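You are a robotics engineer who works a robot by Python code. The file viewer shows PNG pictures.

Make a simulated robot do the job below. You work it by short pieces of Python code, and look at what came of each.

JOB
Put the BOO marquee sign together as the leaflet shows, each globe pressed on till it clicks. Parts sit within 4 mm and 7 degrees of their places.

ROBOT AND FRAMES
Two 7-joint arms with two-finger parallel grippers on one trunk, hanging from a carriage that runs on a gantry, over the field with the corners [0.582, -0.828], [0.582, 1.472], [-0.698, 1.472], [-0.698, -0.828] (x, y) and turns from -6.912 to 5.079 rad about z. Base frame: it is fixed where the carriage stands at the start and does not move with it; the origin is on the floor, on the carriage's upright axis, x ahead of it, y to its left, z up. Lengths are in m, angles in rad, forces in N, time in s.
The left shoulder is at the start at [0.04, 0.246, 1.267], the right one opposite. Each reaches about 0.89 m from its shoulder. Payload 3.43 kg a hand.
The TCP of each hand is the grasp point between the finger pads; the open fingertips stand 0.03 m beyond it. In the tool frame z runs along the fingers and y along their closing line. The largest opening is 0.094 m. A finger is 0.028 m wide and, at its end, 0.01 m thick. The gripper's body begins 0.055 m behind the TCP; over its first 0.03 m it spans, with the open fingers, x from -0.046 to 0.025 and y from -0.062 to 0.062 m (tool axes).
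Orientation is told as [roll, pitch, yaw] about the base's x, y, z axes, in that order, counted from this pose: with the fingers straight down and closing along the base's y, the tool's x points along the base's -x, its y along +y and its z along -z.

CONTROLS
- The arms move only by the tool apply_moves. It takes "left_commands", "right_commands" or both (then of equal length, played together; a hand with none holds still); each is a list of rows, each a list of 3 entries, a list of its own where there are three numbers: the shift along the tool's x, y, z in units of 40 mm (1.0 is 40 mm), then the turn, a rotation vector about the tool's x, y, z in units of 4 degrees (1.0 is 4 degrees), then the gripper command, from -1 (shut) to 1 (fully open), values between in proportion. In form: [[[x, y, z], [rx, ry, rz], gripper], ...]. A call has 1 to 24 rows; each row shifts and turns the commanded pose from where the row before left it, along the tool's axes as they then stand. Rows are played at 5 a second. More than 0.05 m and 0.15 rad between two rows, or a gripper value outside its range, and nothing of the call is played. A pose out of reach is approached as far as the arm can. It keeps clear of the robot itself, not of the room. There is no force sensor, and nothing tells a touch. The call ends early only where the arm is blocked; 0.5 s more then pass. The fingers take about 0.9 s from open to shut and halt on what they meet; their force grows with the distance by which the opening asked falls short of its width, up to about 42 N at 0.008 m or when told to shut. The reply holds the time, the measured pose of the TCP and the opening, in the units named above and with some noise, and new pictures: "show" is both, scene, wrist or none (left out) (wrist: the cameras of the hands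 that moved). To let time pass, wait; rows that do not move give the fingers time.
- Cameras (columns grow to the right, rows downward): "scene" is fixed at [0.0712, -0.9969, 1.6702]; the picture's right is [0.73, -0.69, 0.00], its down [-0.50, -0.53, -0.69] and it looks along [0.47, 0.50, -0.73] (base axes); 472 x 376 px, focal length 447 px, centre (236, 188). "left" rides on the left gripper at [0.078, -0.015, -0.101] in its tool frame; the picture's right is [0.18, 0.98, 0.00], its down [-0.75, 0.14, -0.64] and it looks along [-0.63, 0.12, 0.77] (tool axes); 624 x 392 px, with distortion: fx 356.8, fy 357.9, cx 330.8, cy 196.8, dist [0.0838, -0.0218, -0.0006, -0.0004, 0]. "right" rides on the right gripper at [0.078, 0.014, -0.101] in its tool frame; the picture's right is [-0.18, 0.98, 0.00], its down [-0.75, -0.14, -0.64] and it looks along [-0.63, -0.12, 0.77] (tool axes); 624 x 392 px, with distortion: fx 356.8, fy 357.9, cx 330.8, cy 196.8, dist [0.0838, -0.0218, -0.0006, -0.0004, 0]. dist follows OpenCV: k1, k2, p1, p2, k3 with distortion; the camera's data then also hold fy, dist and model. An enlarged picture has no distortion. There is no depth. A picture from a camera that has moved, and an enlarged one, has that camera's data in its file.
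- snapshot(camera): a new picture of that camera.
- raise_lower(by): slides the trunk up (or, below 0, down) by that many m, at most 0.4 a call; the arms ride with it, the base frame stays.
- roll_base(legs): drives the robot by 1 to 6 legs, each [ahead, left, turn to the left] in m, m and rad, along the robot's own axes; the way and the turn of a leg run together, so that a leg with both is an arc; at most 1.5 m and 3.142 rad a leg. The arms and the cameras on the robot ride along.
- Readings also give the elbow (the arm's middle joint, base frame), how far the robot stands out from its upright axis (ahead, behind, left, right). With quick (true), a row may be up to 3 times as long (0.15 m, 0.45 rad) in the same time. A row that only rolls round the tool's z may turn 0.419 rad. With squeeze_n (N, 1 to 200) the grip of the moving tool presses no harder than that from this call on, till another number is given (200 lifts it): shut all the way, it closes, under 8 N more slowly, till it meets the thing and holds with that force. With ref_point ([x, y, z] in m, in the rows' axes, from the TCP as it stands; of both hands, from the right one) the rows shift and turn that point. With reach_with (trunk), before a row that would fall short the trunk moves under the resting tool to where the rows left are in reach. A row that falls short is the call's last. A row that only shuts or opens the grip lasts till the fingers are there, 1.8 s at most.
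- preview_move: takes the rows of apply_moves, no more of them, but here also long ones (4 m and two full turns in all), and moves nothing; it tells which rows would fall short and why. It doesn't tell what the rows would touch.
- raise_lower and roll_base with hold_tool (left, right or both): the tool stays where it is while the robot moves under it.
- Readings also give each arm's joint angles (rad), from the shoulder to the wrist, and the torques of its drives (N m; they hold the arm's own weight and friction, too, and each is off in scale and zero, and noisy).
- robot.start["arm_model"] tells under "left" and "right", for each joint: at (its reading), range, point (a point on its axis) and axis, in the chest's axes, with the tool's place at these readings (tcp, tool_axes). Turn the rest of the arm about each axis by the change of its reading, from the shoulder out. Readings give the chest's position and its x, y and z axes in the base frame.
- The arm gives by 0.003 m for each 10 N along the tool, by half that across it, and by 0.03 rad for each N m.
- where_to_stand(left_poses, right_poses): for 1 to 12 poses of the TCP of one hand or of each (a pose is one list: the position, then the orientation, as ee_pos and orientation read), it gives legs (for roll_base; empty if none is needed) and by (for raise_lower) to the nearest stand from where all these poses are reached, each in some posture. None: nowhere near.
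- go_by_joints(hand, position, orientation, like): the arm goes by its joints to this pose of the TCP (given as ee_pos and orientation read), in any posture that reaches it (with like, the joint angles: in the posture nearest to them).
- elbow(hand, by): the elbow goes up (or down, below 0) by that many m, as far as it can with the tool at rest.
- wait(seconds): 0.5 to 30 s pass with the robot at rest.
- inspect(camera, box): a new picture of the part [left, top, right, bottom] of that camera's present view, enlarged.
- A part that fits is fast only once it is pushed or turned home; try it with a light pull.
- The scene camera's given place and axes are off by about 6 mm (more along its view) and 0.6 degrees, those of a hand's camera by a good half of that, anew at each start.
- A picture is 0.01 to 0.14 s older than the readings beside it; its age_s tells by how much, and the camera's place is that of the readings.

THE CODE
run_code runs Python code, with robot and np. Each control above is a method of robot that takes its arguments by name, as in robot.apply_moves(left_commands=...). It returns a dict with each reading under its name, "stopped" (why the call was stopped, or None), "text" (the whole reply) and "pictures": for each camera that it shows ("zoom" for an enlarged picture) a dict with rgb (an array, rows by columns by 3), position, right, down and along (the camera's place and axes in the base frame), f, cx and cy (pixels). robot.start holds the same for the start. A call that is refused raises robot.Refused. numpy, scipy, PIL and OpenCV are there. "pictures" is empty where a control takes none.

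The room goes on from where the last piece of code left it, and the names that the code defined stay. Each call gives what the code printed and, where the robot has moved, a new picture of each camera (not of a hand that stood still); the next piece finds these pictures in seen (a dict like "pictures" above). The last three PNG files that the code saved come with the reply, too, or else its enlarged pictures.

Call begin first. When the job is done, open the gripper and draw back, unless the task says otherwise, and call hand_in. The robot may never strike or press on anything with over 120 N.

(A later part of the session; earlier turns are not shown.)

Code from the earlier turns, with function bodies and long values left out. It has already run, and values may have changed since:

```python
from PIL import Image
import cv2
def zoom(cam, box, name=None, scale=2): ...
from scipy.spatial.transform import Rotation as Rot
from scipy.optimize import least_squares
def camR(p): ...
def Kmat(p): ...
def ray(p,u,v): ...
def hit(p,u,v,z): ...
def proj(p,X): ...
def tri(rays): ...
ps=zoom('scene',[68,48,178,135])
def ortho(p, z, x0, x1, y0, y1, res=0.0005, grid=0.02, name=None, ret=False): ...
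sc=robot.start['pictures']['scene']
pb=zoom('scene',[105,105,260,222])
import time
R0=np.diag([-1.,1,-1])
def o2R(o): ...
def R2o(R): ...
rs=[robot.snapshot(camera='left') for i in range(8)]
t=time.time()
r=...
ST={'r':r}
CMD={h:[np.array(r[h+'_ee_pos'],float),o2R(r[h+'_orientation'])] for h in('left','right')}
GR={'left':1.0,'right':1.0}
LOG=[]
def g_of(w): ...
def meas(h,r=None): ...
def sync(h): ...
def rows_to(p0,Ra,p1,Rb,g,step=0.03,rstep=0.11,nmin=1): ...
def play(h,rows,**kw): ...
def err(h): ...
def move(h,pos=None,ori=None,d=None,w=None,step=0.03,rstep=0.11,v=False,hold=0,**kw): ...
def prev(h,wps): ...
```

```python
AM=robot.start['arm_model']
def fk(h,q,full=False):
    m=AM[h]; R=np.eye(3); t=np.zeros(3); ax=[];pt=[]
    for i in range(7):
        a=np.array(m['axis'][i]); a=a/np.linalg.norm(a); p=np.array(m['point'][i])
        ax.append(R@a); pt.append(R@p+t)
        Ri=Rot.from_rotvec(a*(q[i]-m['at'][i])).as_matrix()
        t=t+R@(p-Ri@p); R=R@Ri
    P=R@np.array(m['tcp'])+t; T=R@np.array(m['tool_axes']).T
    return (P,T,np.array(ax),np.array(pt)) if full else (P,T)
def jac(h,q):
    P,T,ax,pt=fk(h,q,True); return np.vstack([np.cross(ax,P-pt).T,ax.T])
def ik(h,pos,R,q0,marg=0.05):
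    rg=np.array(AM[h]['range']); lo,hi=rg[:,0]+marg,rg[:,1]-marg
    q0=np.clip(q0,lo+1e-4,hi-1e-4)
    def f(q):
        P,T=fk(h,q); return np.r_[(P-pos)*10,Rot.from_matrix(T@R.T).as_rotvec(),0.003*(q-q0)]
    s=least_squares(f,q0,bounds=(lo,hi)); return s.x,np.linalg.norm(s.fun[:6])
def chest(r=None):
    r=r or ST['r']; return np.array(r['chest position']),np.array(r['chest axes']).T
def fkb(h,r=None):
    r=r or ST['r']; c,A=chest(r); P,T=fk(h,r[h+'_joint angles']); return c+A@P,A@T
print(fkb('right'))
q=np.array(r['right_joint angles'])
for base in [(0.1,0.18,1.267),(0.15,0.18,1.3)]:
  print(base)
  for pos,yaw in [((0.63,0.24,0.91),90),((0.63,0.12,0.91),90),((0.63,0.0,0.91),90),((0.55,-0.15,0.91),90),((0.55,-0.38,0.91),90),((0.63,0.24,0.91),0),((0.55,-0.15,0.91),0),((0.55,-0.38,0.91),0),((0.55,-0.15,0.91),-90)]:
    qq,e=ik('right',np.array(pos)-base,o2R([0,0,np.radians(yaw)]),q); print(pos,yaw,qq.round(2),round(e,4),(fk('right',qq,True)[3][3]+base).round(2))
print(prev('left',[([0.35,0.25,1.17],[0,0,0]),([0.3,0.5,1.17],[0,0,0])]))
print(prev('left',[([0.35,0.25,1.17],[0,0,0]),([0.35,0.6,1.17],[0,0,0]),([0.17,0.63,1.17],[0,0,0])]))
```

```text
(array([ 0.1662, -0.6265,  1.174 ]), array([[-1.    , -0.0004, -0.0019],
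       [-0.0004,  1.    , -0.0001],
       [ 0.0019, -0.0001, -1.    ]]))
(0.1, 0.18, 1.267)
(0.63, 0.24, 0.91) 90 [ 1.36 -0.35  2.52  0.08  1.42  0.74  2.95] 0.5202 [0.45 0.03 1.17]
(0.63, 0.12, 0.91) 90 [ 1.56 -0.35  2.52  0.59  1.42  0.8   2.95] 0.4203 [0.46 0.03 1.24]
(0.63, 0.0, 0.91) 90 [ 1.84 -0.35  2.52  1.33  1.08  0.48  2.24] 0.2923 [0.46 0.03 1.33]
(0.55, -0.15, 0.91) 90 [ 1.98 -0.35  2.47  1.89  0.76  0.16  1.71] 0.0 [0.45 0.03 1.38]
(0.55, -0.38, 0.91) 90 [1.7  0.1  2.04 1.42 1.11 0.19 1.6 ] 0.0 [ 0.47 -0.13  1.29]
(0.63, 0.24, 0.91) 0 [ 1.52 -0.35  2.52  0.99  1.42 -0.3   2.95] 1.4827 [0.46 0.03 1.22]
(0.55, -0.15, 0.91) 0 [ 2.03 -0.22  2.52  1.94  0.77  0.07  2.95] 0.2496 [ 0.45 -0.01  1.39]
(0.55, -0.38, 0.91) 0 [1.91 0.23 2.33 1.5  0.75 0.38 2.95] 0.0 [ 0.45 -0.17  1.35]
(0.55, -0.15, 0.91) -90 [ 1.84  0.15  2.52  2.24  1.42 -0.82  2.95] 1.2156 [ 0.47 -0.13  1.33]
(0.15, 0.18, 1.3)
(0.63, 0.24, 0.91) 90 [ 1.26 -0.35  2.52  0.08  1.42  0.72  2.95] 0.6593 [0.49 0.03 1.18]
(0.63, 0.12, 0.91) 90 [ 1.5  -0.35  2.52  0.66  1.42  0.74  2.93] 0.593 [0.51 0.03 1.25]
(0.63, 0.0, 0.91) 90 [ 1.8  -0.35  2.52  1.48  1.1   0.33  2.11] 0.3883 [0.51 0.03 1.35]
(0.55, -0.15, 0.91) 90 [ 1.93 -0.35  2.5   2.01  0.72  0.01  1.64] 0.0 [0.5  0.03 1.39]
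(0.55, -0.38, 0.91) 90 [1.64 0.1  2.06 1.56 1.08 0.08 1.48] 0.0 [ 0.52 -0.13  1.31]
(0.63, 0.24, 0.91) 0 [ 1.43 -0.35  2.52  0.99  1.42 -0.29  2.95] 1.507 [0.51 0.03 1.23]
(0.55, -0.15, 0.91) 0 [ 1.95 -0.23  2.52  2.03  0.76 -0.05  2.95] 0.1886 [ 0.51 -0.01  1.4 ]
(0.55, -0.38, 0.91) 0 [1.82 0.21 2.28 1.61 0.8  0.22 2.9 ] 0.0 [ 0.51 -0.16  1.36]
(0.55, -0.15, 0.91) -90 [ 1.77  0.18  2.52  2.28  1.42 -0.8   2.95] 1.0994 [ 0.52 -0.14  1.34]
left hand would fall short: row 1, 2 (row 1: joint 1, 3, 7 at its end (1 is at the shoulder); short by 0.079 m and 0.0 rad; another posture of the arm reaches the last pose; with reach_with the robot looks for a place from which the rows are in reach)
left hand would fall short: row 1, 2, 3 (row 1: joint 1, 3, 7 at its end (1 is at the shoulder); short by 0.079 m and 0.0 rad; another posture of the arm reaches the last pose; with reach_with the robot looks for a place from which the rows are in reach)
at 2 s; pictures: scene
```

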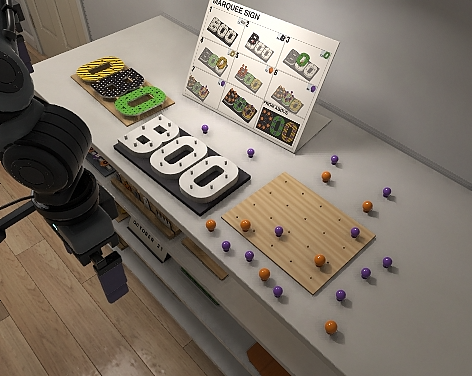

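```python
rng=np.random.default_rng(0)
def ikc(h,pos,R,q0,marg=0.05,wc=0.01):
    rg=np.array(AM[h]['range']); lo,hi=rg[:,0]+marg,rg[:,1]-marg; mid=rg.mean(1); half=(rg[:,1]-rg[:,0])/2
    q0=np.clip(q0,lo+1e-4,hi-1e-4)
    def f(q):
        P,T=fk(h,q); return np.r_[(P-pos)*10,Rot.from_matrix(T@R.T).as_rotvec(),wc*((q-mid)/half)**3]
    s=least_squares(f,q0,bounds=(lo,hi),max_nfev=60); return s.x,np.linalg.norm(s.fun[:6])
rg=np.array(AM['right']['range'])
t=time.time()
for base in [(0.15,0.2,1.5)]:
  for pos,yaw in [((0.6,-0.05,0.91),0),((0.6,-0.05,0.91),90)]:
    sols=[]
    for k in range(10):
        qq,e=ikc('right',np.array(pos)-base,o2R([0,0,np.radians(yaw)]),rng.uniform(rg[:,0],rg[:,1])*0.7)
        if e<2e-3 and not any(np.abs(qq-s).max()<0.3 for s in sols): sols.append(qq); print(yaw,qq.round(2),(fk('right',qq,True)[3][3]+base).round(2))
print(time.time()-t)
```

```text
0 [ 0.88  0.63 -1.5   1.27 -1.04 -0.41  2.08] [ 0.42 -0.22  1.32]
0 [ 0.14  0.11  0.03  1.33 -0.82 -1.42  0.77] [ 0.27 -0.09  1.17]
0 [ 0.24  0.26 -0.16  1.24 -1.17 -1.25  1.25] [ 0.3  -0.13  1.19]
0 [ 0.13 -0.1  -0.02  1.34  0.78 -1.43 -0.74] [ 0.26 -0.01  1.17]
90 [ 0.87  0.63 -1.49  1.27 -1.05 -0.42  0.5 ] [ 0.41 -0.22  1.31]
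90 [ 0.58  0.57 -0.95  1.23 -1.19 -0.71  0.25] [ 0.37 -0.21  1.26]
90 [ 0.14  0.11  0.03  1.33 -0.83 -1.42 -0.79] [ 0.27 -0.09  1.17]
90 [ 1.13  0.59 -1.97  1.32 -0.86 -0.2   0.73] [ 0.45 -0.21  1.36]
4.153944253921509
at 2 s; pictures: none, as the robot has not moved
```

```python
def margin(h,q):
    rg=np.array(AM[h]['range']); return np.minimum(q-rg[:,0],rg[:,1]-q).min()
qa=np.array([0.88,0.63,-1.5,1.27,-1.04,-0.41,1.3])
for zt in (1.33,1.42,1.5):
  for yaw in (0,90):
    print('zt',zt,'yaw',yaw)
    for x in (0.6,0.5,0.4,0.3,0.2):
        s=''
        for y in (0.2,0.1,0,-0.1,-0.25,-0.4,-0.5,-0.6,-0.7):
            qq,e=ikc('right',np.array([x,y,0.91-zt]),o2R([0,0,np.radians(yaw)]),qa)
            s+=(' %.2f'%margin('right',qq)) if e<3e-3 else '  -- '
        print(x,s)
```

```text
zt 1.33 yaw 0
0.6   --   --  0.14 0.24 0.28 0.21 0.37  --   -- 
0.5   --  0.14 0.23 0.27 0.30 0.30 0.31 0.31  -- 
0.4   --   --   --  0.05 0.29 0.29 0.30 0.31 0.32
0.3   --   --   --   --  0.23 0.30 0.40 0.49 0.39
0.2  0.10  --   --   --   --  0.15 0.35 0.61 0.75
zt 1.33 yaw 90
0.6   --   --  0.15 0.28 0.28 0.24 0.38  --   -- 
0.5   --  0.13 0.34 0.33 0.34 0.32 0.32 0.31  -- 
0.4   --  0.23 0.36 0.36 0.32 0.30 0.30 0.31 0.32
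0.3   --  0.21 0.35 0.35 0.27 0.30 0.40 0.49 0.39
0.2   --  0.10 0.31 0.15  --  0.15 0.35 0.61 0.75
zt 1.42 yaw 0
0.6   --   --  0.16 0.33 0.32 0.42  --   --   -- 
0.5   --  0.10 0.22 0.27 0.31 0.37 0.40 0.47  -- 
0.4   --  0.15 0.20 0.27 0.34 0.41 0.45 0.46 0.50
0.3   --   --   --  0.06 0.34 0.48 0.56 0.59 0.56
0.2  0.17  --   --   --  0.30 0.39 0.56 0.81 0.88
zt 1.42 yaw 90
0.6   --   --  0.16 0.32 0.33 0.44  --   --   -- 
0.5   --  0.10 0.32 0.36 0.39 0.41 0.42 0.47  -- 
0.4   --  0.23 0.34 0.37 0.39 0.43 0.46 0.47 0.50
0.3   --  0.24 0.33 0.35 0.39 0.49 0.56 0.59 0.56
0.2   --  0.18 0.28 0.31 0.30 0.39 0.56 0.81 0.88
zt 1.5 yaw 0
0.6   --   --   --   --  0.42  --   --   --   -- 
0.5   --   --  0.31 0.35 0.39 0.45 0.50  --   -- 
0.4   --  0.21 0.26 0.30 0.41 0.50 0.54 0.55  -- 
0.3  0.05 0.31 0.16 0.27 0.44 0.61 0.66 0.67 0.65
0.2  0.15 0.39 0.16 0.25 0.56 0.64 0.80 0.93 0.84
zt 1.5 yaw 90
0.6   --   --   --   --   --   --   --   --   -- 
0.5   --   --  0.31 0.38 0.44 0.48 0.51  --   -- 
0.4   --  0.21 0.35 0.40 0.47 0.53 0.56 0.57  -- 
0.3  0.05 0.30 0.34 0.40 0.50 0.62 0.68 0.69 0.66
0.2  0.15 0.27 0.30 0.37 0.55 0.63 0.80 0.94 0.85
at 2 s; pictures: none, as the robot has not moved
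```

```python
r=robot.raise_lower(by=0.153); ST['r']=r; print(r['text'])
c,A=chest()
tl=np.array([0.25,0.5,1.15]); 
ql,e=ikc('left',tl-c,o2R([0,0,0]),np.array([0.88,0.63,-1.5,1.27,-1.04,-0.41,1.3])); print(ql,e)
tr=np.array([0.35,-0.35,1.12])
qr,e=ikc('right',tr-c,o2R([0,0,0.8]),qa); print(qr,e)
try:
    r=robot.go_by_joints(hand='left',position=list(tl),orientation=[0,0,0],like=list(ql)); ST['r']=r; print(r['text'])
except robot.Refused as ex: print('refused',ex)
```

```text
time_s: 4.5
left_ee_pos: [0.3174, -0.0391, 1.3182]
left_orientation: [-0.002, 0.0, -0.001]
left_gripper_width: 0.0941
left_joint angles: [2.382, 0.103, -1.794, 2.026, -1.056, 0.66, -2.705]
left_joint torques: [12.24, 6.22, 6.01, -5.89, -0.24, 0.07, -0.01]
left_elbow: [0.2758, 0.2512, 1.6605]
right_ee_pos: [0.167, -0.6257, 1.3259]
right_orientation: [-0.001, 0.001, 0.0]
right_gripper_width: 0.094
right_joint angles: [2.377, 0.209, 1.433, 2.004, 1.115, 0.668, 2.279]
right_joint torques: [9.55, -9.94, -6.82, -5.68, 0.05, 0.1, 0.05]
right_elbow: [0.2624, -0.3471, 1.6533]
trunk travel left (down, up): [-0.653, 0.128]
robot x, y, heading: [0.0011, -0.0012, -0.003]
stands out: [0.371, 0.094, 0.324, 0.688]
chest position: [0.0, 0.0001, 1.4194]
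chest axes: [[1.0, 0.0, 0.0001], [0.0, 1.0, 0.0], [-0.0001, 0.0, 1.0]]
[ 0.3508  2.0869 -0.7626  2.2874 -0.9906  0.1424  2.0471] 7.789424344093348e-05
[ 1.9174  1.2568 -2.0904  2.2401 -1.3575 -0.0335  1.7229] 0.00010870997486623452
time_s: 10.4
left_ee_pos: [0.2481, 0.4995, 1.1498]
left_orientation: [-0.003, -0.004, -0.005]
left_gripper_width: 0.0941
left_joint angles: [0.367, 2.082, -0.775, 2.288, -0.993, 0.136, 2.04]
left_joint torques: [3.91, 15.95, 5.76, -2.15, -0.11, 0.07, -0.02]
left_elbow: [0.0111, 0.5545, 1.5654]
right_ee_pos: [0.167, -0.6258, 1.3262]
right_orientation: [-0.001, 0.001, 0.0]
right_gripper_width: 0.094
right_joint angles: [2.375, 0.211, 1.433, 2.005, 1.115, 0.665, 2.279]
right_joint torques: [9.2, -9.66, -6.76, -5.48, 0.0, 0.07, 0.05]
right_elbow: [0.2656, -0.3483, 1.6559]
trunk travel left (down, up): [-0.653, 0.128]
robot x, y, heading: [0.0011, -0.0012, -0.003]
stands out: [0.346, 0.094, 0.629, 0.689]
chest position: [0.0003, 0.0003, 1.4196]
chest axes: [[1.0, 0.0, 0.0], [0.0, 1.0, 0.0], [0.0, 0.0, 1.0]]
at 10 s; pictures: scene, right, left
```

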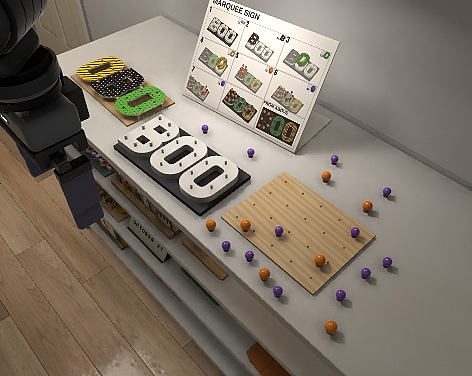

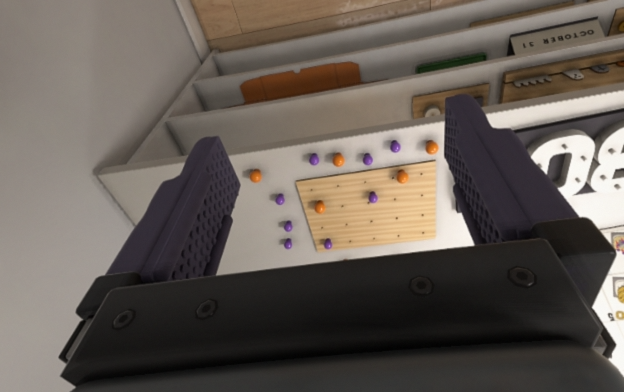

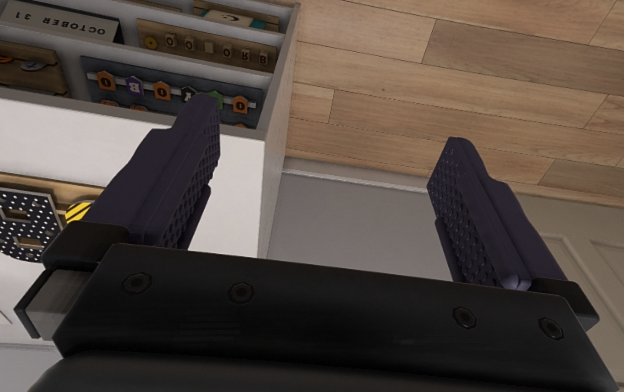

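```python
sync('left')
c,A=chest()
tr=np.array([0.40,-0.33,1.10])
qr,e=ikc('right',tr-c,o2R([0,0,0.8]),qa); print(qr,e)
r=robot.go_by_joints(hand='right',position=list(tr),orientation=[0,0,0.8],like=list(qr)); ST['r']=r; print(r['text'])
r=robot.roll_base(legs=[[0.19,0.19,0]]); ST['r']=r; print(r['text'])
sync('left');sync('right')
```

```text
[ 1.846   1.0851 -2.0948  2.0696 -1.265  -0.0195  1.7188] 7.752190745066651e-05
time_s: 20.7
left_ee_pos: [0.2485, 0.4998, 1.1502]
left_orientation: [-0.003, -0.006, -0.007]
left_gripper_width: 0.0941
left_joint angles: [0.363, 2.073, -0.782, 2.285, -0.99, 0.126, 2.037]
left_joint torques: [3.02, 15.45, 5.8, -2.25, -0.09, -0.09, -0.04]
left_elbow: [0.0096, 0.5511, 1.5693]
right_ee_pos: [0.4015, -0.3299, 1.1]
right_orientation: [0.003, -0.002, 0.805]
right_gripper_width: 0.094
right_joint angles: [1.761, 1.1, -2.002, 2.056, -1.299, -0.04, 1.698]
right_joint torques: [14.16, -2.3, 8.2, -0.31, 0.04, -0.07, -0.02]
right_elbow: [0.2184, -0.5355, 1.4454]
trunk travel left (down, up): [-0.653, 0.128]
robot x, y, heading: [0.0011, -0.0012, -0.003]
stands out: [0.461, 0.094, 0.63, 0.613]
chest position: [0.0001, 0.0004, 1.4249]
chest axes: [[1.0, 0.0, 0.0002], [0.0, 1.0, 0.0], [-0.0002, 0.0, 1.0]]
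time_s: 22.7
left_ee_pos: [0.4388, 0.6872, 1.1494]
left_orientation: [-0.003, -0.004, -0.007]
left_gripper_width: 0.0941
left_joint angles: [0.363, 2.073, -0.782, 2.285, -0.99, 0.127, 2.037]
left_joint torques: [3.83, 15.99, 6.03, -1.69, -0.05, -0.08, 0.05]
left_elbow: [0.1993, 0.7411, 1.5663]
right_ee_pos: [0.5903, -0.1429, 1.0986]
right_orientation: [0.002, 0.0, 0.796]
right_gripper_width: 0.094
right_joint angles: [1.759, 1.1, -2.0, 2.056, -1.3, -0.04, 1.707]
right_joint torques: [14.47, -1.62, 8.46, 0.08, 0.07, -0.11, -0.01]
right_elbow: [0.4082, -0.3469, 1.4429]
trunk travel left (down, up): [-0.657, 0.124]
robot x, y, heading: [0.1907, 0.1859, 0.003]
stands out: [0.46, 0.094, 0.63, 0.613]
chest position: [0.1904, 0.1889, 1.4246]
chest axes: [[1.0, 0.0, -0.0002], [0.0, 1.0, -0.0001], [0.0002, 0.0001, 1.0]]
at 23 s; pictures: scene, right, left
```

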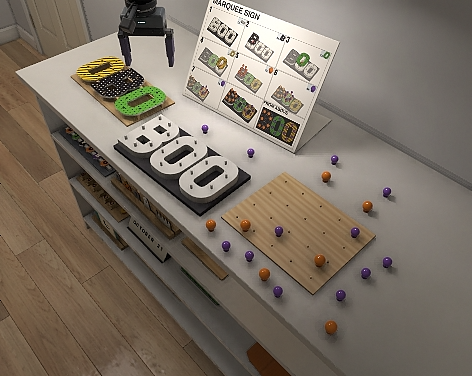

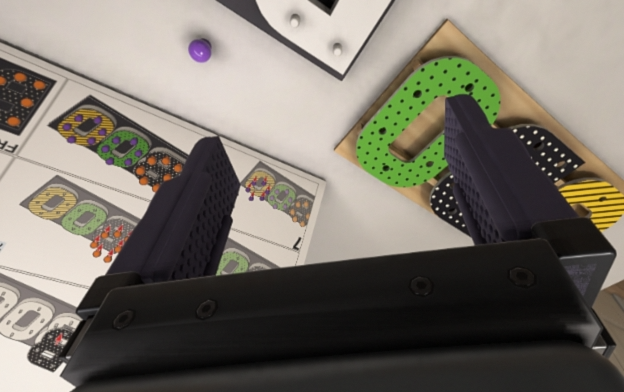

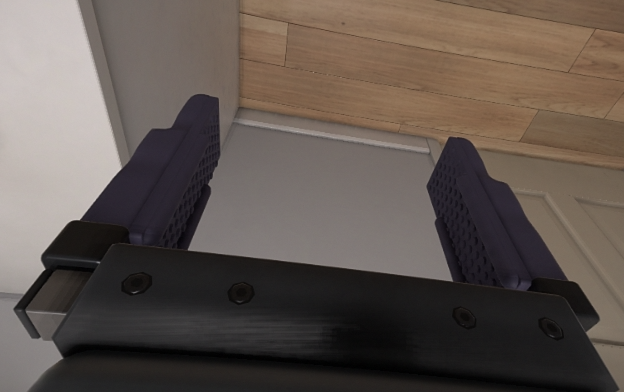

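```python
H='right'
CAMT={'right':np.array([0.078,0.014,-0.101])}
def lookpose(target,dist,ori,dirt=np.array([-0.469,-0.09,0.908])):
    R=o2R(ori); dirt=dirt/np.linalg.norm(dirt)
    return np.array(target)-R@(CAMT['right']+dirt*dist)
def grab(box=(190,0,490,188),h='right'):
    p=zoom(h,box); r=ST['r']
    return dict(p=p,cmd=(CMD[h][0].copy(),CMD[h][1].copy()),meas=meas(h),fk=fkb(h),q=np.array(r[h+'_joint angles']),w=r[h+'_gripper_width'],box=box)
V=[]
views=[((0.63,0.06,0.88),0.28,(0,0,0.8)),((0.63,0.06,0.88),0.25,(0,0,1.57)),((0.63,0.06,0.88),0.26,(0,0,2.2)),((0.63,0.12,0.88),0.24,(0.3,0,1.57)),
       ((0.63,0.06,0.88),0.26,(0,0.3,0.8)),((0.63,0.02,0.88),0.25,(0,0,0.0))]
for t_,d_,o_ in views: print(lookpose(t_,d_,o_))
print(prev(H,[(lookpose(*v),v[2]) for v in views]))
```

```text
[0.5876 0.0315 1.0268]
[0.622  0.0237 1.0003]
[0.6469 0.0218 1.0091]
[0.6562 0.0883 0.9885]
[0.6231 0.0655 1.0154]
[0.5937 0.0279 1.0003]
every row is in reach
at 23 s; pictures: scene
```

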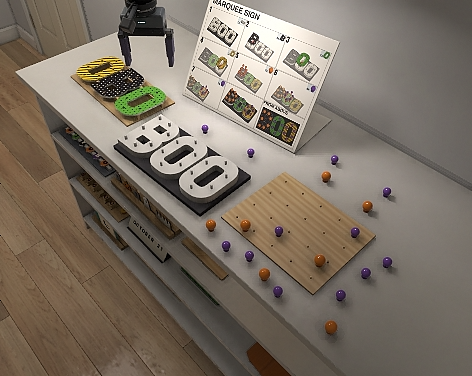

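```python
def sheet(ims,name,cols=2):
    ims=[im['p']['rgb'] if isinstance(im,dict) and 'p' in im else (im['rgb'] if isinstance(im,dict) else im) for im in ims]
    h=max(i.shape[0] for i in ims); w=max(i.shape[1] for i in ims); rows=(len(ims)+cols-1)//cols
    S=np.zeros((rows*h,cols*w,3),np.uint8)
    for k,i in enumerate(ims): S[(k//cols)*h:(k//cols)*h+i.shape[0],(k%cols)*w:(k%cols)*w+i.shape[1]]=i
    Image.fromarray(S).save(name)
for v in views:
    move(H,lookpose(*v),v[2],v=True,hold=2); V.append(grab(box=(150,0,530,240)))
sheet(V,'a.png')
```

```text
right pos [0.588, 0.0335, 1.0263] ori [0.004, -0.001, 0.795] err mm [ 0.4  2.  -0.5] deg [ 0.2   0.12 -0.29] w 0.094 q [1.527, 0.597, -1.953, 1.953, -1.201, -0.178, 2.103]
right pos [0.6215, 0.0244, 1.0031] ori [0.002, -0.005, 1.574] err mm [-0.5  0.7  2.8] deg [0.29 0.11 0.23] w 0.094 q [1.578, 0.539, -2.091, 1.812, -1.061, -0.11, 1.237]
right pos [0.6463, 0.022, 1.0104] ori [-0.004, 0.0, 2.203] err mm [-0.6  0.2  1.3] deg [ 0.14 -0.19  0.17] w 0.094 q [1.634, 0.487, -2.164, 1.735, -1.004, -0.035, 0.588]
right pos [0.6569, 0.0914, 0.9906] ori [0.308, 0.0, 1.572] err mm [0.7 3.1 2.1] deg [-0.    0.46  0.11] w 0.094 q [1.48, 0.216, -2.023, 1.269, -1.241, 0.319, 1.059]
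right pos [0.6222, 0.0679, 1.0175] ori [-0.002, 0.3, 0.8] err mm [-0.9  2.4  2.1] deg [-0.08 -0.08  0.03] w 0.094 q [1.585, 0.204, -2.101, 1.52, -1.309, 0.183, 2.061]
right pos [0.5937, 0.0297, 1.0019] ori [0.002, -0.001, -0.002] err mm [-0.   1.8  1.6] deg [ 0.11 -0.06 -0.11] w 0.094 q [1.548, 0.576, -2.033, 1.916, -1.124, -0.175, 2.876]
at 35 s; pictures: scene, right, a.png
```

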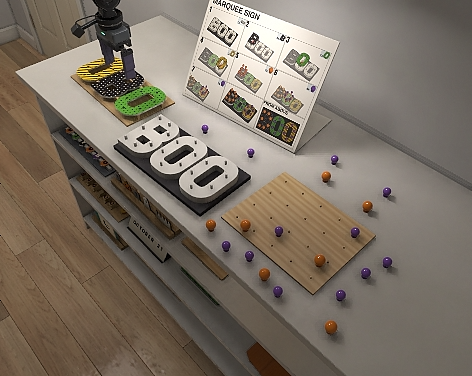

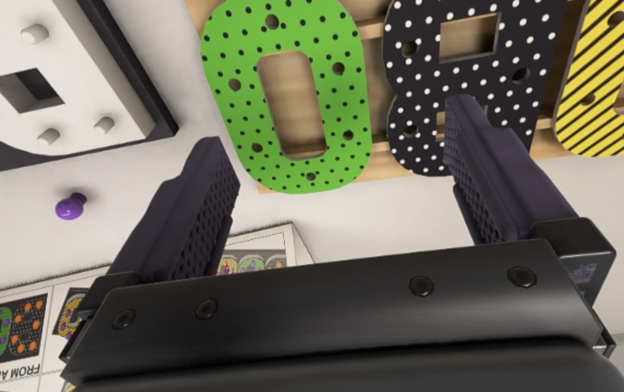

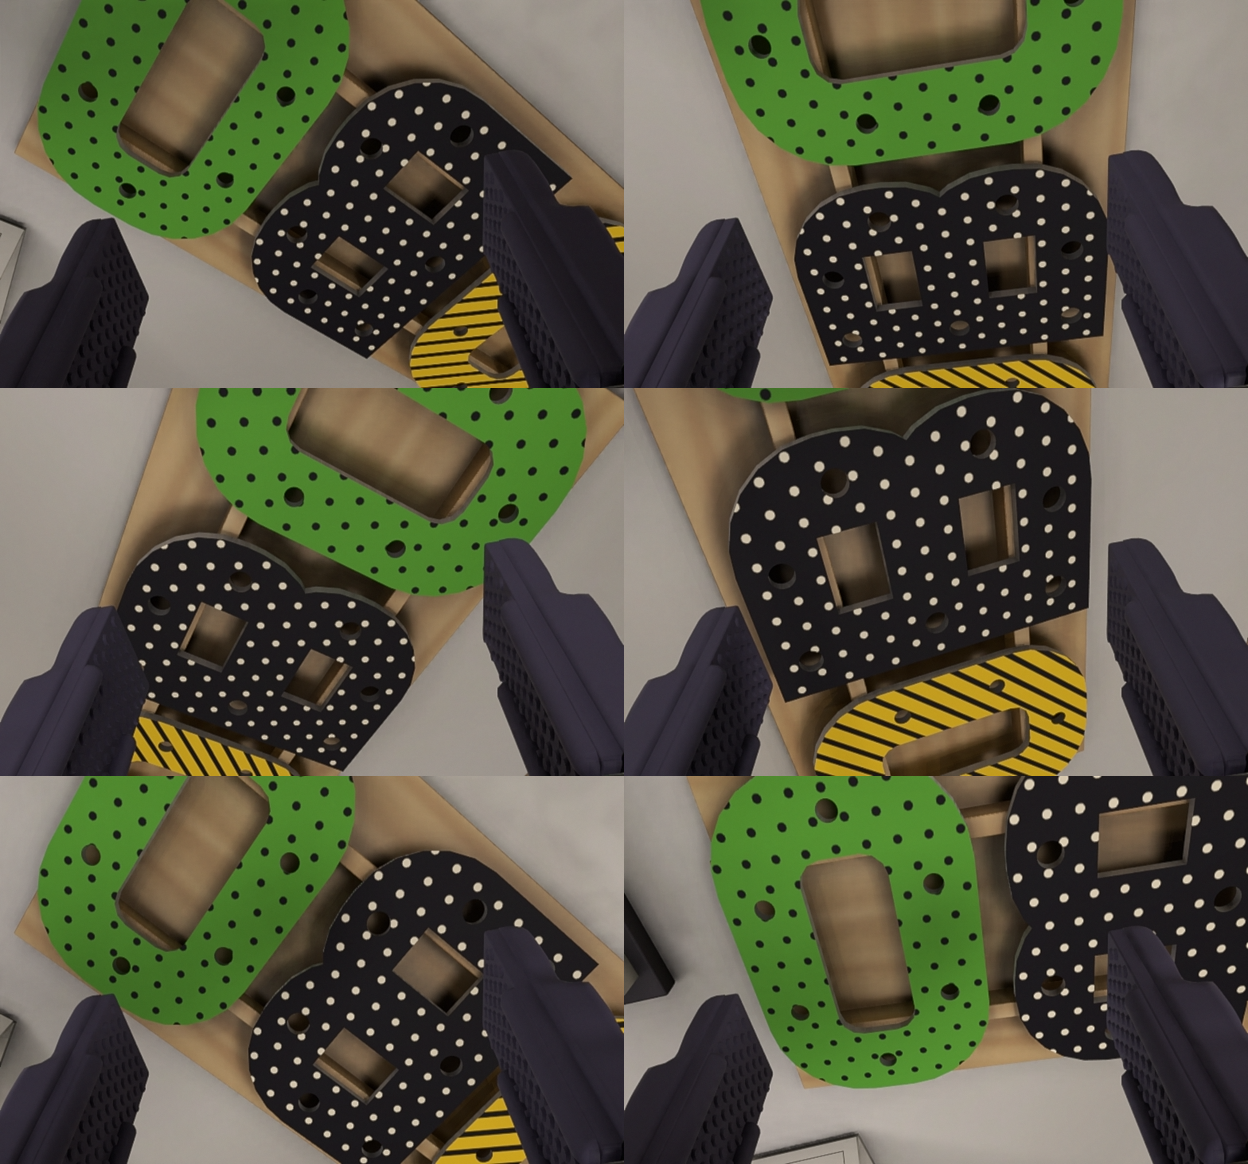

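```python
views2=[((0.63,0.10,0.88),0.22,(0,0.35,0.1)),((0.63,0.10,0.88),0.30,(-0.25,0.2,0.3)),((0.63,0.12,0.88),0.19,(0,0,0.5)),((0.63,0.12,0.88),0.19,(0,0,1.2)),((0.63,0.12,0.88),0.19,(0,0,1.57)),((0.63,0.12,0.88),0.2,(0,0,2.3)),((0.63,0.2,0.88),0.28,(0.2,0,1.57)),((0.63,0.04,0.88),0.32,(0.3,0,1.57)),((0.63,0.02,0.88),0.2,(0,0,1.57))]
for v in views2: print(lookpose(*v))
t=prev(H,[(lookpose(*v),v[2]) for v in views2]); print(t)
if t.startswith('every'):
  for v in views2:
    move(H,lookpose(*v),v[2],v=True,hold=2); V.append(grab(box=(150,0,530,240)))
  sheet(V[6:],'a.png',3)
```

```text
[0.6403 0.1064 0.9758]
[0.5887 0.1423 1.045 ]
[0.6209 0.1181 0.9472]
[0.6243 0.1127 0.9472]
[0.6273 0.1111 0.9472]
[0.6363 0.1076 0.956 ]
[0.6488 0.15   1.026 ]
[ 0.6704 -0.0283  1.0582]
[0.6264 0.0066 0.956 ]
every row is in reach
right pos [0.6392, 0.1083, 0.9761] ori [0.004, 0.35, 0.101] err mm [-1.1  1.9  0.3] deg [ 0.21  0.02 -0.02] w 0.094 q [1.456, 0.15, -2.026, 1.234, -1.276, 0.34, 2.553]
right pos [0.59, 0.1447, 1.0468] ori [-0.246, 0.198, 0.299] err mm [1.3 2.4 1.8] deg [ 0.25 -0.04 -0.1 ] w 0.094 q [1.703, -0.021, -2.108, 1.611, -1.321, 0.236, 2.822]
right pos [0.6208, 0.119, 0.9484] ori [0.002, 0.0, 0.5] err mm [-0.1  0.9  1.2] deg [ 0.1   0.05 -0.  ] w 0.094 q [1.485, 0.243, -2.119, 1.604, -1.004, -0.099, 2.428]
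right pos [0.6247, 0.115, 0.9483] ori [0.003, 0.001, 1.196] err mm [0.4 2.3 1.1] deg [ 0.01  0.18 -0.23] w 0.094 q [1.531, 0.223, -2.189, 1.609, -0.944, -0.058, 1.752]
right pos [0.6264, 0.1129, 0.9479] ori [0.006, 0.001, 1.566] err mm [-0.9  1.8  0.7] deg [-0.06  0.34 -0.23] w 0.094 q [1.536, 0.23, -2.183, 1.609, -0.953, -0.052, 1.377]
right pos [0.6375, 0.1088, 0.9583] ori [0.001, -0.003, 2.298] err mm [1.2 1.2 2.3] deg [ 0.09  0.16 -0.11] w 0.094 q [1.559, 0.239, -2.187, 1.606, -0.951, -0.028, 0.632]
right pos [0.6497, 0.1509, 1.027] ori [0.202, -0.002, 1.569] err mm [0.9 0.9 1. ] deg [ 0.11  0.11 -0.06] w 0.094 q [1.536, 0.155, -1.955, 1.386, -1.244, 0.229, 1.241]
right pos [0.6701, -0.0262, 1.0602] ori [0.302, 0.0, 1.57] err mm [-0.3  2.1  2. ] deg [0.   0.11 0.  ] w 0.094 q [1.712, 0.475, -2.145, 1.468, -1.251, 0.426, 0.951]
right pos [0.6282, 0.008, 0.9575] ori [0.001, -0.001, 1.568] err mm [1.8 1.4 1.5] deg [ 0.06  0.06 -0.11] w 0.094 q [1.496, 0.529, -2.145, 1.703, -0.97, -0.136, 1.15]
at 50 s; pictures: scene, right, a.png
```

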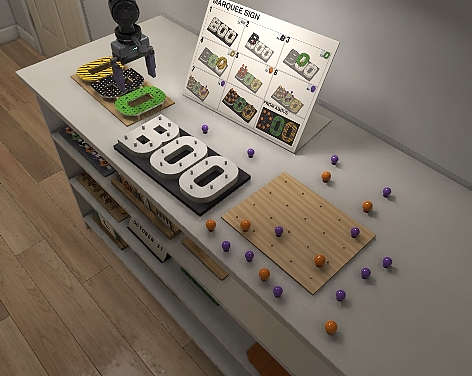

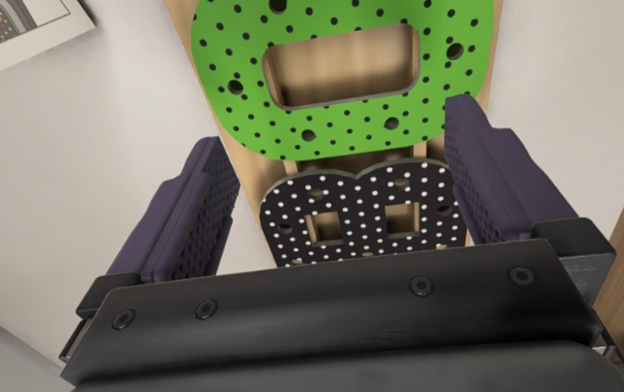

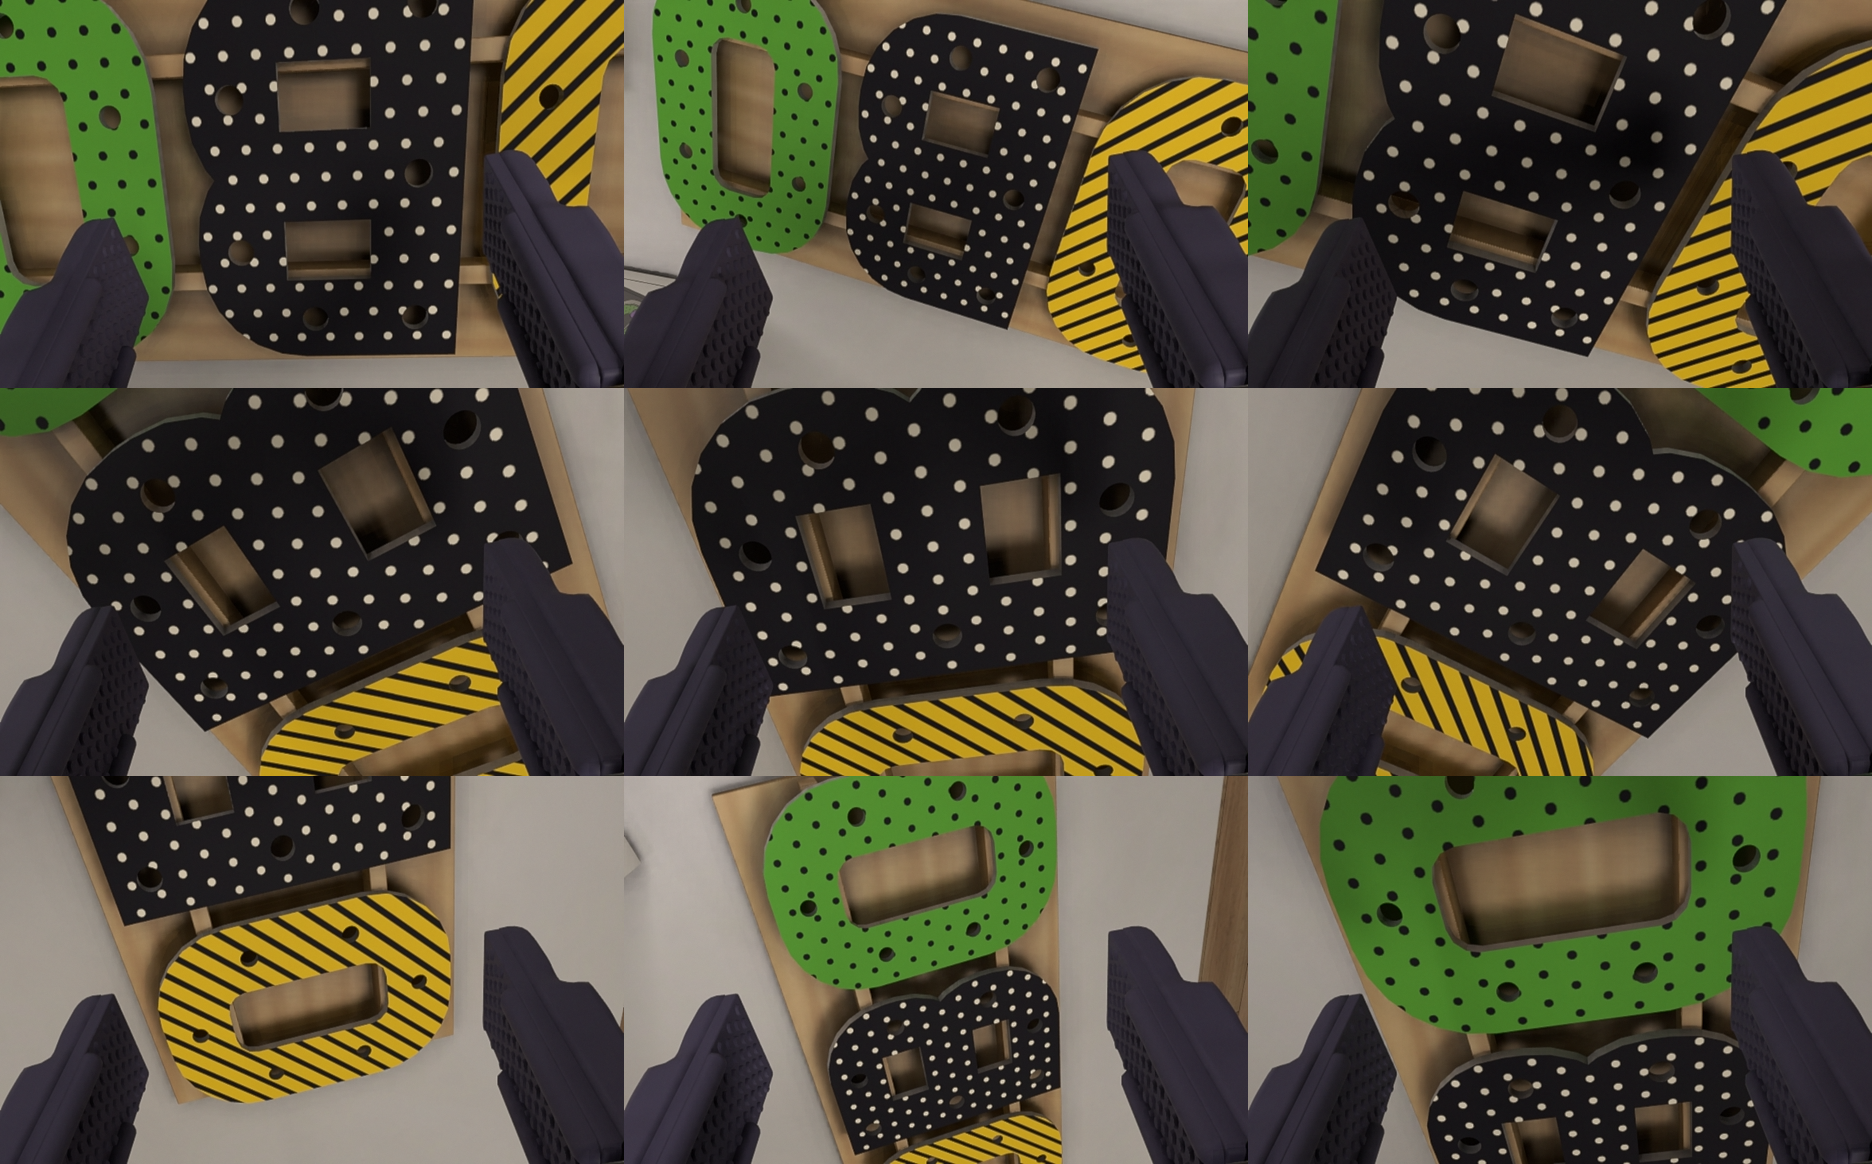

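```python
from scipy import ndimage as ndi
from scipy.spatial import cKDTree
def ortho2(p,z,x0,x1,y0,y1,res=0.0002):
    q=dict(p); q['cx']=p['cx']-0.5; q['cy']=p['cy']-0.5
    return ortho(q,z,x0,x1,y0,y1,res,grid=0)
def find_dots(p,z,box=(0.53,0.72,-0.07,0.19),res=0.0002):
    x0,x1,y0,y1=box
    im=ortho2(p,z,*box,res).astype(np.float32); out=[]
    g=im[...,1]; r_=im[...,0]; b=im[...,2]
    k=cv2.getStructuringElement(cv2.MORPH_ELLIPSE,(31,31))
    for kind in(0,1):
        gs=cv2.GaussianBlur(g,(0,0),1)
        th=cv2.morphologyEx(gs,cv2.MORPH_TOPHAT if kind==0 else cv2.MORPH_BLACKHAT,k)
        mx=cv2.dilate(th,k); m=(th>0.5*mx)&(mx>45)
        lab,n=ndi.label(m)
        for i,sl in enumerate(ndi.find_objects(lab)):
            mm=lab[sl]==i+1; a=mm.sum()*res*res*1e6
            if not 6<a<15: continue
            yy,xx=np.nonzero(mm); yy=yy+sl[0].start; xx=xx+sl[1].start
            ev=np.linalg.eigvalsh(np.cov(yy,xx))
            if ev[1]/ev[0]>1.35: continue
            cy,cx=yy.mean(),xx.mean()
            an=np.linspace(0,6.28,24,endpoint=False); ry=np.clip((cy+14*np.sin(an)).astype(int),0,im.shape[0]-1); rx=np.clip((cx+14*np.cos(an)).astype(int),0,im.shape[1]-1)
            ring=im[ry,rx]
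            if kind==0: ok=(ring.max()<70) and im[int(cy),int(cx),2]>80 and ring.min()>3
            else: ok=np.all(ring[:,1]>ring[:,0]*1.3)and ring[:,1].min()>60
            if ok: out.append((x1-cy*res,y1-cx*res,kind,a))
    return np.array(out)
D=[find_dots(v['p'],0.879) for v in V]
print([len(d) for d in D], [np.median(d[:,3]).round(1) for d in D])
# align to view 13
ref=D[13]
for i,d in enumerate(D):
    T=cKDTree(ref[:,:2]); dd,ii=T.query(d[:,:2]); off=ref[ii,:2]-d[:,:2]
    print(i,(np.median(off,0)*1000).round(1),(np.median(np.abs(off-np.median(off,0)),0)*1000).round(2))
```

```text
[118, 117, 115, 83, 110, 100, 91, 129, 72, 70, 74, 75, 38, 144, 90] [np.float64(9.6), np.float64(9.4), np.float64(9.4), np.float64(9.3), np.float64(9.4), np.float64(8.1), np.float64(9.1), np.float64(9.4), np.float64(9.0), np.float64(9.0), np.float64(9.0), np.float64(9.2), np.float64(9.5), np.float64(9.6), np.float64(8.4)]
0 [-1.9 -2.3] [0.28 0.07]
1 [ 0.  -1.4] [0.41 0.37]
2 [-2.   0.2] [0.34 0.6 ]
3 [-2.  -2.9] [0.46 0.28]
4 [-2.7 -1.9] [0.43 0.26]
5 [-3.8 -0.1] [0.42 0.17]
6 [-3.4 -2.6] [0.48 0.31]
7 [-1.5 -4.4] [0.38 0.23]
8 [-1.8 -4.7] [0.55 0.35]
9 [-1.3 -3.4] [0.64 0.31]
10 [-1.  -3.4] [0.73 0.42]
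11 [-0.5 -2.1] [0.42 0.32]
12 [-0.4 -5.5] [0.02 0.1 ]
13 [0. 0.] [0. 0.]
14 [-0.9 -0.1] [0.91 0.8 ]
at 50 s; pictures: none, as the robot has not moved
```

```python
def pix(p,X): return proj(p,X)   # model coords (corner convention)
# build tracks
pts=[tuple(x[:2]) for x in D[13]]; obs=[]
order=[13,1,0,2,7,4,3,5,6,14,8,9,10,11,12]
def simfit(a,b):
    A=np.zeros((2*len(a),6)); A[0::2,0:2]=a; A[0::2,2]=1; A[1::2,3:5]=a; A[1::2,5]=1
    s=np.linalg.lstsq(A,b.ravel(),rcond=None)[0].reshape(2,3); return lambda x:x@s[:,:2].T+s[:,2]
for i in order:
    d=D[i][:,:2]; P=np.array(pts); T=cKDTree(P); dd,ii=T.query(d); cur=d+np.median(P[ii]-d,0)
    for thr in(0.003,0.002,0.0012):
        dd,ii=T.query(cur); k=dd<thr; cur=simfit(d[k],P[ii[k]])(d)
    dd,ii=T.query(cur); uv=pix(V[i]['p'],np.c_[d,np.full(len(d),0.879)]); nn=0
    for j in range(len(d)):
        if dd[j]<0.0012: obs.append((i,ii[j],*uv[j]))
        elif dd[j]>0.005: pts.append(tuple(cur[j])); obs.append((i,len(pts)-1,*uv[j])); nn+=1
    print(i,len(d),(dd<0.0012).sum(),nn,end=' | ')
obs=np.array(obs); P0=np.c_[np.array(pts),np.full(len(pts),0.879)]
# nominal mount
Ms=[]
for v in V:
    p,R=v['meas']; Ms.append(np.r_[R.T@(v['p']['position']-p),Rot.from_matrix(R.T@camR(v['p'])).as_rotvec()])
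Ms=np.array(Ms); print(Ms.mean(0),Ms.std(0)); M0=Ms.mean(0)
from scipy.sparse import lil_matrix
def BA(key,sp=0.0006,sr=0.002,verbose=True):
    nV=len(V); nP=len(P0); vi=obs[:,0].astype(int); pi=obs[:,1].astype(int)
    F=np.array([[v['p']['f'],v['p']['cx'],v['p']['cy']] for v in V])
    Pb=np.array([v[key][0] for v in V]); Rb=np.array([v[key][1] for v in V])
    def f(x):
        m=x[:6]; dv=x[6:6+6*nV].reshape(nV,6); pl=x[6+6*nV:6+6*nV+3]; XY=x[9+6*nV:].reshape(nP,2)
        X=np.c_[XY,pl[0]+pl[1]*(XY[:,0]-0.62)+pl[2]*(XY[:,1]-0.06)]
        Rt=Rot.from_rotvec(dv[:,3:]).as_matrix()@Rb; Pt=Pb+dv[:,:3]
        Rc=Rt@(Rot.from_rotvec(m[3:]).as_matrix()@Rot.from_rotvec(M0[3:]).as_matrix()); Pc=Pt+Rt@(M0[:3]+m[:3])
        Y=np.einsum('nji,nj->ni',Rc[vi],X[pi]-Pc[vi]); uv=Y[:,:2]/Y[:,2:]*F[vi,:1]+F[vi,1:]
        return np.r_[(uv-obs[:,2:]).ravel()/0.2,(dv[:,:3]/sp).ravel(),(dv[:,3:]/sr).ravel(),m[:3]/0.004,m[3:]/0.007,pl[1:]/0.002]
    x0=np.r_[np.zeros(6+6*nV),0.879,0,0,P0[:,:2].ravel()]
    x=x0.copy()
    for it in range(5):
        r0=f(x); J=np.stack([(f(x+1e-7*e)-r0)/1e-7 for e in np.eye(len(x))],1); x=x-np.linalg.lstsq(J,r0,rcond=None)[0]
    r0=f(x); C=np.linalg.inv(J.T@J); dv=x[6:6+6*nV].reshape(nV,6)
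    print(key,'rms px',np.sqrt(np.mean((r0[:2*len(obs)]*0.2)**2)).round(3),'mount mm',(x[:3]*1000).round(2),'deg',np.degrees(x[3:6]).round(2),'sd',(np.sqrt(np.diag(C))[:3]*1000).round(2),np.degrees(np.sqrt(np.diag(C))[3:6]).round(2),'plane',x[6+6*nV:9+6*nV])
    print(' dv rms mm',(dv[:,:3].std(0)*1000).round(2),'deg',np.degrees(dv[:,3:].std(0)).round(2))
    return x
res={k:BA(k) for k in('meas','cmd','fk')}
```

```text
13 144 144 0 | 1 117 115 2 | 0 118 116 2 | 2 115 114 1 | 7 129 127 2 | 4 110 110 0 | 3 83 83 0 | 5 100 100 0 | 6 91 91 0 | 14 90 90 0 | 8 72 72 0 | 9 70 70 0 | 10 74 74 0 | 11 75 75 0 | 12 38 38 0 | [ 0.0781  0.0141 -0.1018 -0.5056 -0.6086  1.6769] [0.0007 0.0013 0.0009 0.0011 0.0016 0.0015]
meas rms px 0.034 mount mm [ 5.6   1.38 -3.28] deg [ 0.49 -0.24  0.01] sd [0.39 0.35 1.12] [0.05 0.05 0.12] plane [ 0.8741  0.0001 -0.0007]
 dv rms mm [0.61 0.55 0.56] deg [0.05 0.07 0.07]
cmd rms px 0.034 mount mm [ 5.76  1.63 -2.98] deg [ 0.39 -0.25  0.09] sd [0.39 0.35 1.12] [0.05 0.05 0.12] plane [ 0.8725  0.0004 -0.0017]
 dv rms mm [0.44 0.37 0.35] deg [0.09 0.1  0.14]
fk rms px 0.033 mount mm [ 5.68  1.83 -3.65] deg [ 0.47 -0.22  0.18] sd [0.39 0.35 1.12] [0.05 0.05 0.12] plane [ 0.874  -0.0004 -0.0011]
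 dv rms mm [0.7  0.38 0.81] deg [0.04 0.05 0.06]
at 50 s; pictures: none, as the robot has not moved
```

```python
Mnom_R=camR(dict(right=[-0.18,0.98,0],down=[-0.75,-0.14,-0.64],along=[-0.63,-0.12,0.77]))
p=robot.start['pictures']['right']; pr,Rr=meas('right',robot.start)
print(Rr.T@(p['position']-pr),Rot.from_matrix(Rr.T@camR(p)).as_rotvec(),Rot.from_matrix(Mnom_R).as_rotvec())
for v in V:
    Rt=camR(v['p'])@Rot.from_rotvec(M0[3:]).as_matrix().T
    v['pic']=(v['p']['position']-Rt@M0[:3],Rt)
res['pic']=BA('pic')
x=res['meas']; dv=x[6:6+6*len(V)].reshape(-1,6)
for v,d in zip(V,dv):
    tp=v['meas'][0]+d[:3]; tR=Rot.from_rotvec(d[3:]).as_matrix()@v['meas'][1]
    print(' '.join('%s %s %s'%(k,((v[k][0]-tp)*1000).round(1),np.degrees(Rot.from_matrix(v[k][1]@tR.T).as_rotvec()).round(2)) for k in('cmd','meas','pic','fk')))
```

```text
[ 0.0771  0.0127 -0.1024] [-0.5065 -0.6074  1.6762] [-0.5045 -0.6085  1.675 ]
pic rms px 0.034 mount mm [ 5.96  0.98 -4.6 ] deg [ 0.48 -0.25 -0.15] sd [0.39 0.35 1.12] [0.05 0.05 0.12] plane [ 0.8762 -0.0003 -0.0003]
 dv rms mm [0.62 0.41 0.42] deg [0.04 0.06 0.04]
cmd [ 0.4 -2.  -0.9] [-0.12 -0.14  0.23] meas [ 0.8 -0.  -1.4] [ 0.08 -0.02 -0.06] pic [ 1.  -0.1  0.6] [ 0.02  0.08 -0.02] fk [-0.4 -0.4  0.1] [0.05 0.06 0.03]
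cmd [ 0.3 -1.3 -2.1] [-0.28 -0.09 -0.26] meas [-0.2 -0.7  0.7] [ 0.01  0.03 -0.03] pic [-1.   0.6  0. ] [-0.01 -0.04 -0.06] fk [-0.1  0.5 -0.2] [ 0.   -0.04  0.06]
cmd [-0.  -1.5 -1.3] [-0.02  0.09 -0.15] meas [-0.6 -1.3  0. ] [ 0.12 -0.1   0.02] pic [ 0.9  0.5 -0.6] [-0.04  0.07  0.04] fk [ 1.2 -0.5  1.6] [ 0.  -0.1  0.1]
cmd [-0.1 -2.2 -1.5] [ 0.01 -0.33 -0.  ] meas [0.7 0.9 0.5] [0.01 0.13 0.11] pic [-0.5 -0.1 -0.7] [ 0.02  0.02 -0.01] fk [ 0.8 -0.2 -0.5] [ 0.06 -0.03 -0.  ]
cmd [ 0.3 -1.9 -1.8] [ 0.07  0.13 -0.11] meas [-0.5  0.5  0.3] [-0.01  0.05 -0.08] pic [ 1.  -0.9 -0.3] [-0.05  0.11  0.02] fk [-0.5 -0.6  1. ] [0.01 0.01 0.08]
cmd [ 0.1 -1.9 -1.4] [-0.08  0.14  0.11] meas [ 0.1 -0.2  0.3] [ 0.03  0.08 -0.01] pic [ 1.2 -1.   0.3] [ 0.01  0.03 -0.04] fk [ 0.1 -0.2 -1.1] [0.02 0.02 0.09]
cmd [ 0.3 -2.1 -1.3] [-0.21 -0.02 -0.01] meas [-0.9 -0.2 -0.9] [ 0.    0.   -0.03] pic [-0.5 -1.   0.2] [-0.06  0.01  0.02] fk [-0.2  0.  -1.3] [-0.   -0.    0.08]
cmd [-0.9 -2.2 -2. ] [-0.32 -0.07  0.13] meas [ 0.3  0.1 -0.2] [-0.07 -0.11  0.02] pic [-0.3 -1.2 -0.3] [-0.02 -0.07 -0.01] fk [ 0.1 -0.9 -1.1] [-0.07  0.04  0.04]
cmd [-0.4 -1.4 -1.5] [-0.09 -0.12  0.03] meas [-0.6 -0.5 -0.3] [ 0.01 -0.07  0.03] pic [-0.5  0.5  0.5] [ 0.05 -0.02 -0.05] fk [ 0.2 -0.9 -1.1] [-0.04  0.   -0.09]
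cmd [ 0.  -2.  -1.1] [-0.07 -0.23  0.1 ] meas [0.4 0.3 0.1] [-0.06 -0.05 -0.13] pic [-0.2 -0.3  0.3] [-0.07 -0.03 -0.02] fk [ 0.6  0.1 -0.8] [ 0.03 -0.06 -0.05]
cmd [ 0.2 -1.7 -1. ] [-0.03 -0.26  0.21] meas [-0.7  0.1 -0.3] [-0.09  0.08 -0.02] pic [-0.3 -0.1  0.1] [0.03 0.03 0.05] fk [-0.3 -0.2 -0.1] [-0.05 -0.01 -0.04]
cmd [-0.6 -0.7 -1.8] [-0.1  -0.13  0.1 ] meas [0.6 0.5 0.5] [-0.01  0.03 -0.01] pic [-0.7 -0.7  0.6] [ 0.07 -0.03  0.07] fk [-1.3  0.4 -1. ] [0.03 0.07 0.06]
cmd [-0.2 -0.8 -1.3] [-0.13 -0.16  0.2 ] meas [ 0.7  0.2 -0.3] [-0.02 -0.05  0.14] pic [-0.8 -0.5  0.7] [-0.01  0.09 -0.01] fk [ 0.4 -0.3 -0.9] [ 0.02 -0.   -0.03]
cmd [-0.5 -1.5 -1.6] [ 0.02 -0.01  0.11] meas [-0.7  0.6  0.3] [0.02 0.1  0.11] pic [-1.4 -0.2  0.1] [-0.01  0.04  0.05] fk [-1.2 -0.2 -1. ] [ 0.04  0.09 -0.01]
cmd [-1.2 -1.8 -1. ] [-0.02 -0.12  0.07] meas [ 0.6 -0.4  0.5] [ 0.03 -0.07 -0.04] pic [-0.5  0.5 -0.4] [ 0.08 -0.11 -0.  ] fk [-1.3  0.6 -0.5] [0.06 0.08 0.1 ]
at 50 s; pictures: none, as the robot has not moved
```

```python
off=np.mean([0.5*(v['meas'][0]+v['pic'][0])-v['cmd'][0] for v in V],0); 
offR=Rot.from_matrix([v['cmd'][1].T@v['meas'][1] for v in V]).mean()
print(off*1000,np.degrees(offR.as_rotvec()))
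CMD[H][0]=CMD[H][0]+off; CMD[H][1]=CMD[H][1]@offR.as_matrix()
for v in V: v['cmd']=(v['cmd'][0]+off,v['cmd'][1]@offR.as_matrix())
def fuse(v,wc=0.5):
    Rt=camR(v['p'])@Rot.from_rotvec(M0[3:]).as_matrix().T
    v['pic']=(v['p']['position']-Rt@M0[:3],Rt)
    p=wc*v['cmd'][0]+(1-wc)*0.5*(v['meas'][0]+v['pic'][0])
    R=Rot.from_matrix([v['meas'][1],v['pic'][1],v['fk'][1]]).mean(weights=[1,1,0.5]).as_matrix()
    v['fus']=(p,R); return v
for v in V: fuse(v)
res['fus']=BA('fus',sp=0.0004,sr=0.0008)
move(H,[0.55,0.0,1.0],[0,0,0.8])
FI={}
for w in(0.094,0.05,0.02,0.0):
    r=move(H,w=w); r=robot.wait(seconds=0.5); ST['r']=r
    FI[w]=grab(box=(180,60,500,260)); print(w,r['right_gripper_width'])
sheet(list(FI.values()),'a.png')
```

```text
[0.0588 1.5314 1.4678] [-0.1332 -0.0469  0.0427]
fus rms px 0.035 mount mm [ 5.86  1.34 -3.74] deg [ 0.48 -0.25 -0.06] sd [0.26 0.23 0.76] [0.02 0.02 0.07] plane [ 0.8748  0.     -0.0002]
 dv rms mm [0.32 0.19 0.15] deg [0.02 0.03 0.03]
0.094 0.094
0.05 0.0496
0.02 0.0194
0.0 0.0
at 56 s; pictures: scene, right, a.png
```

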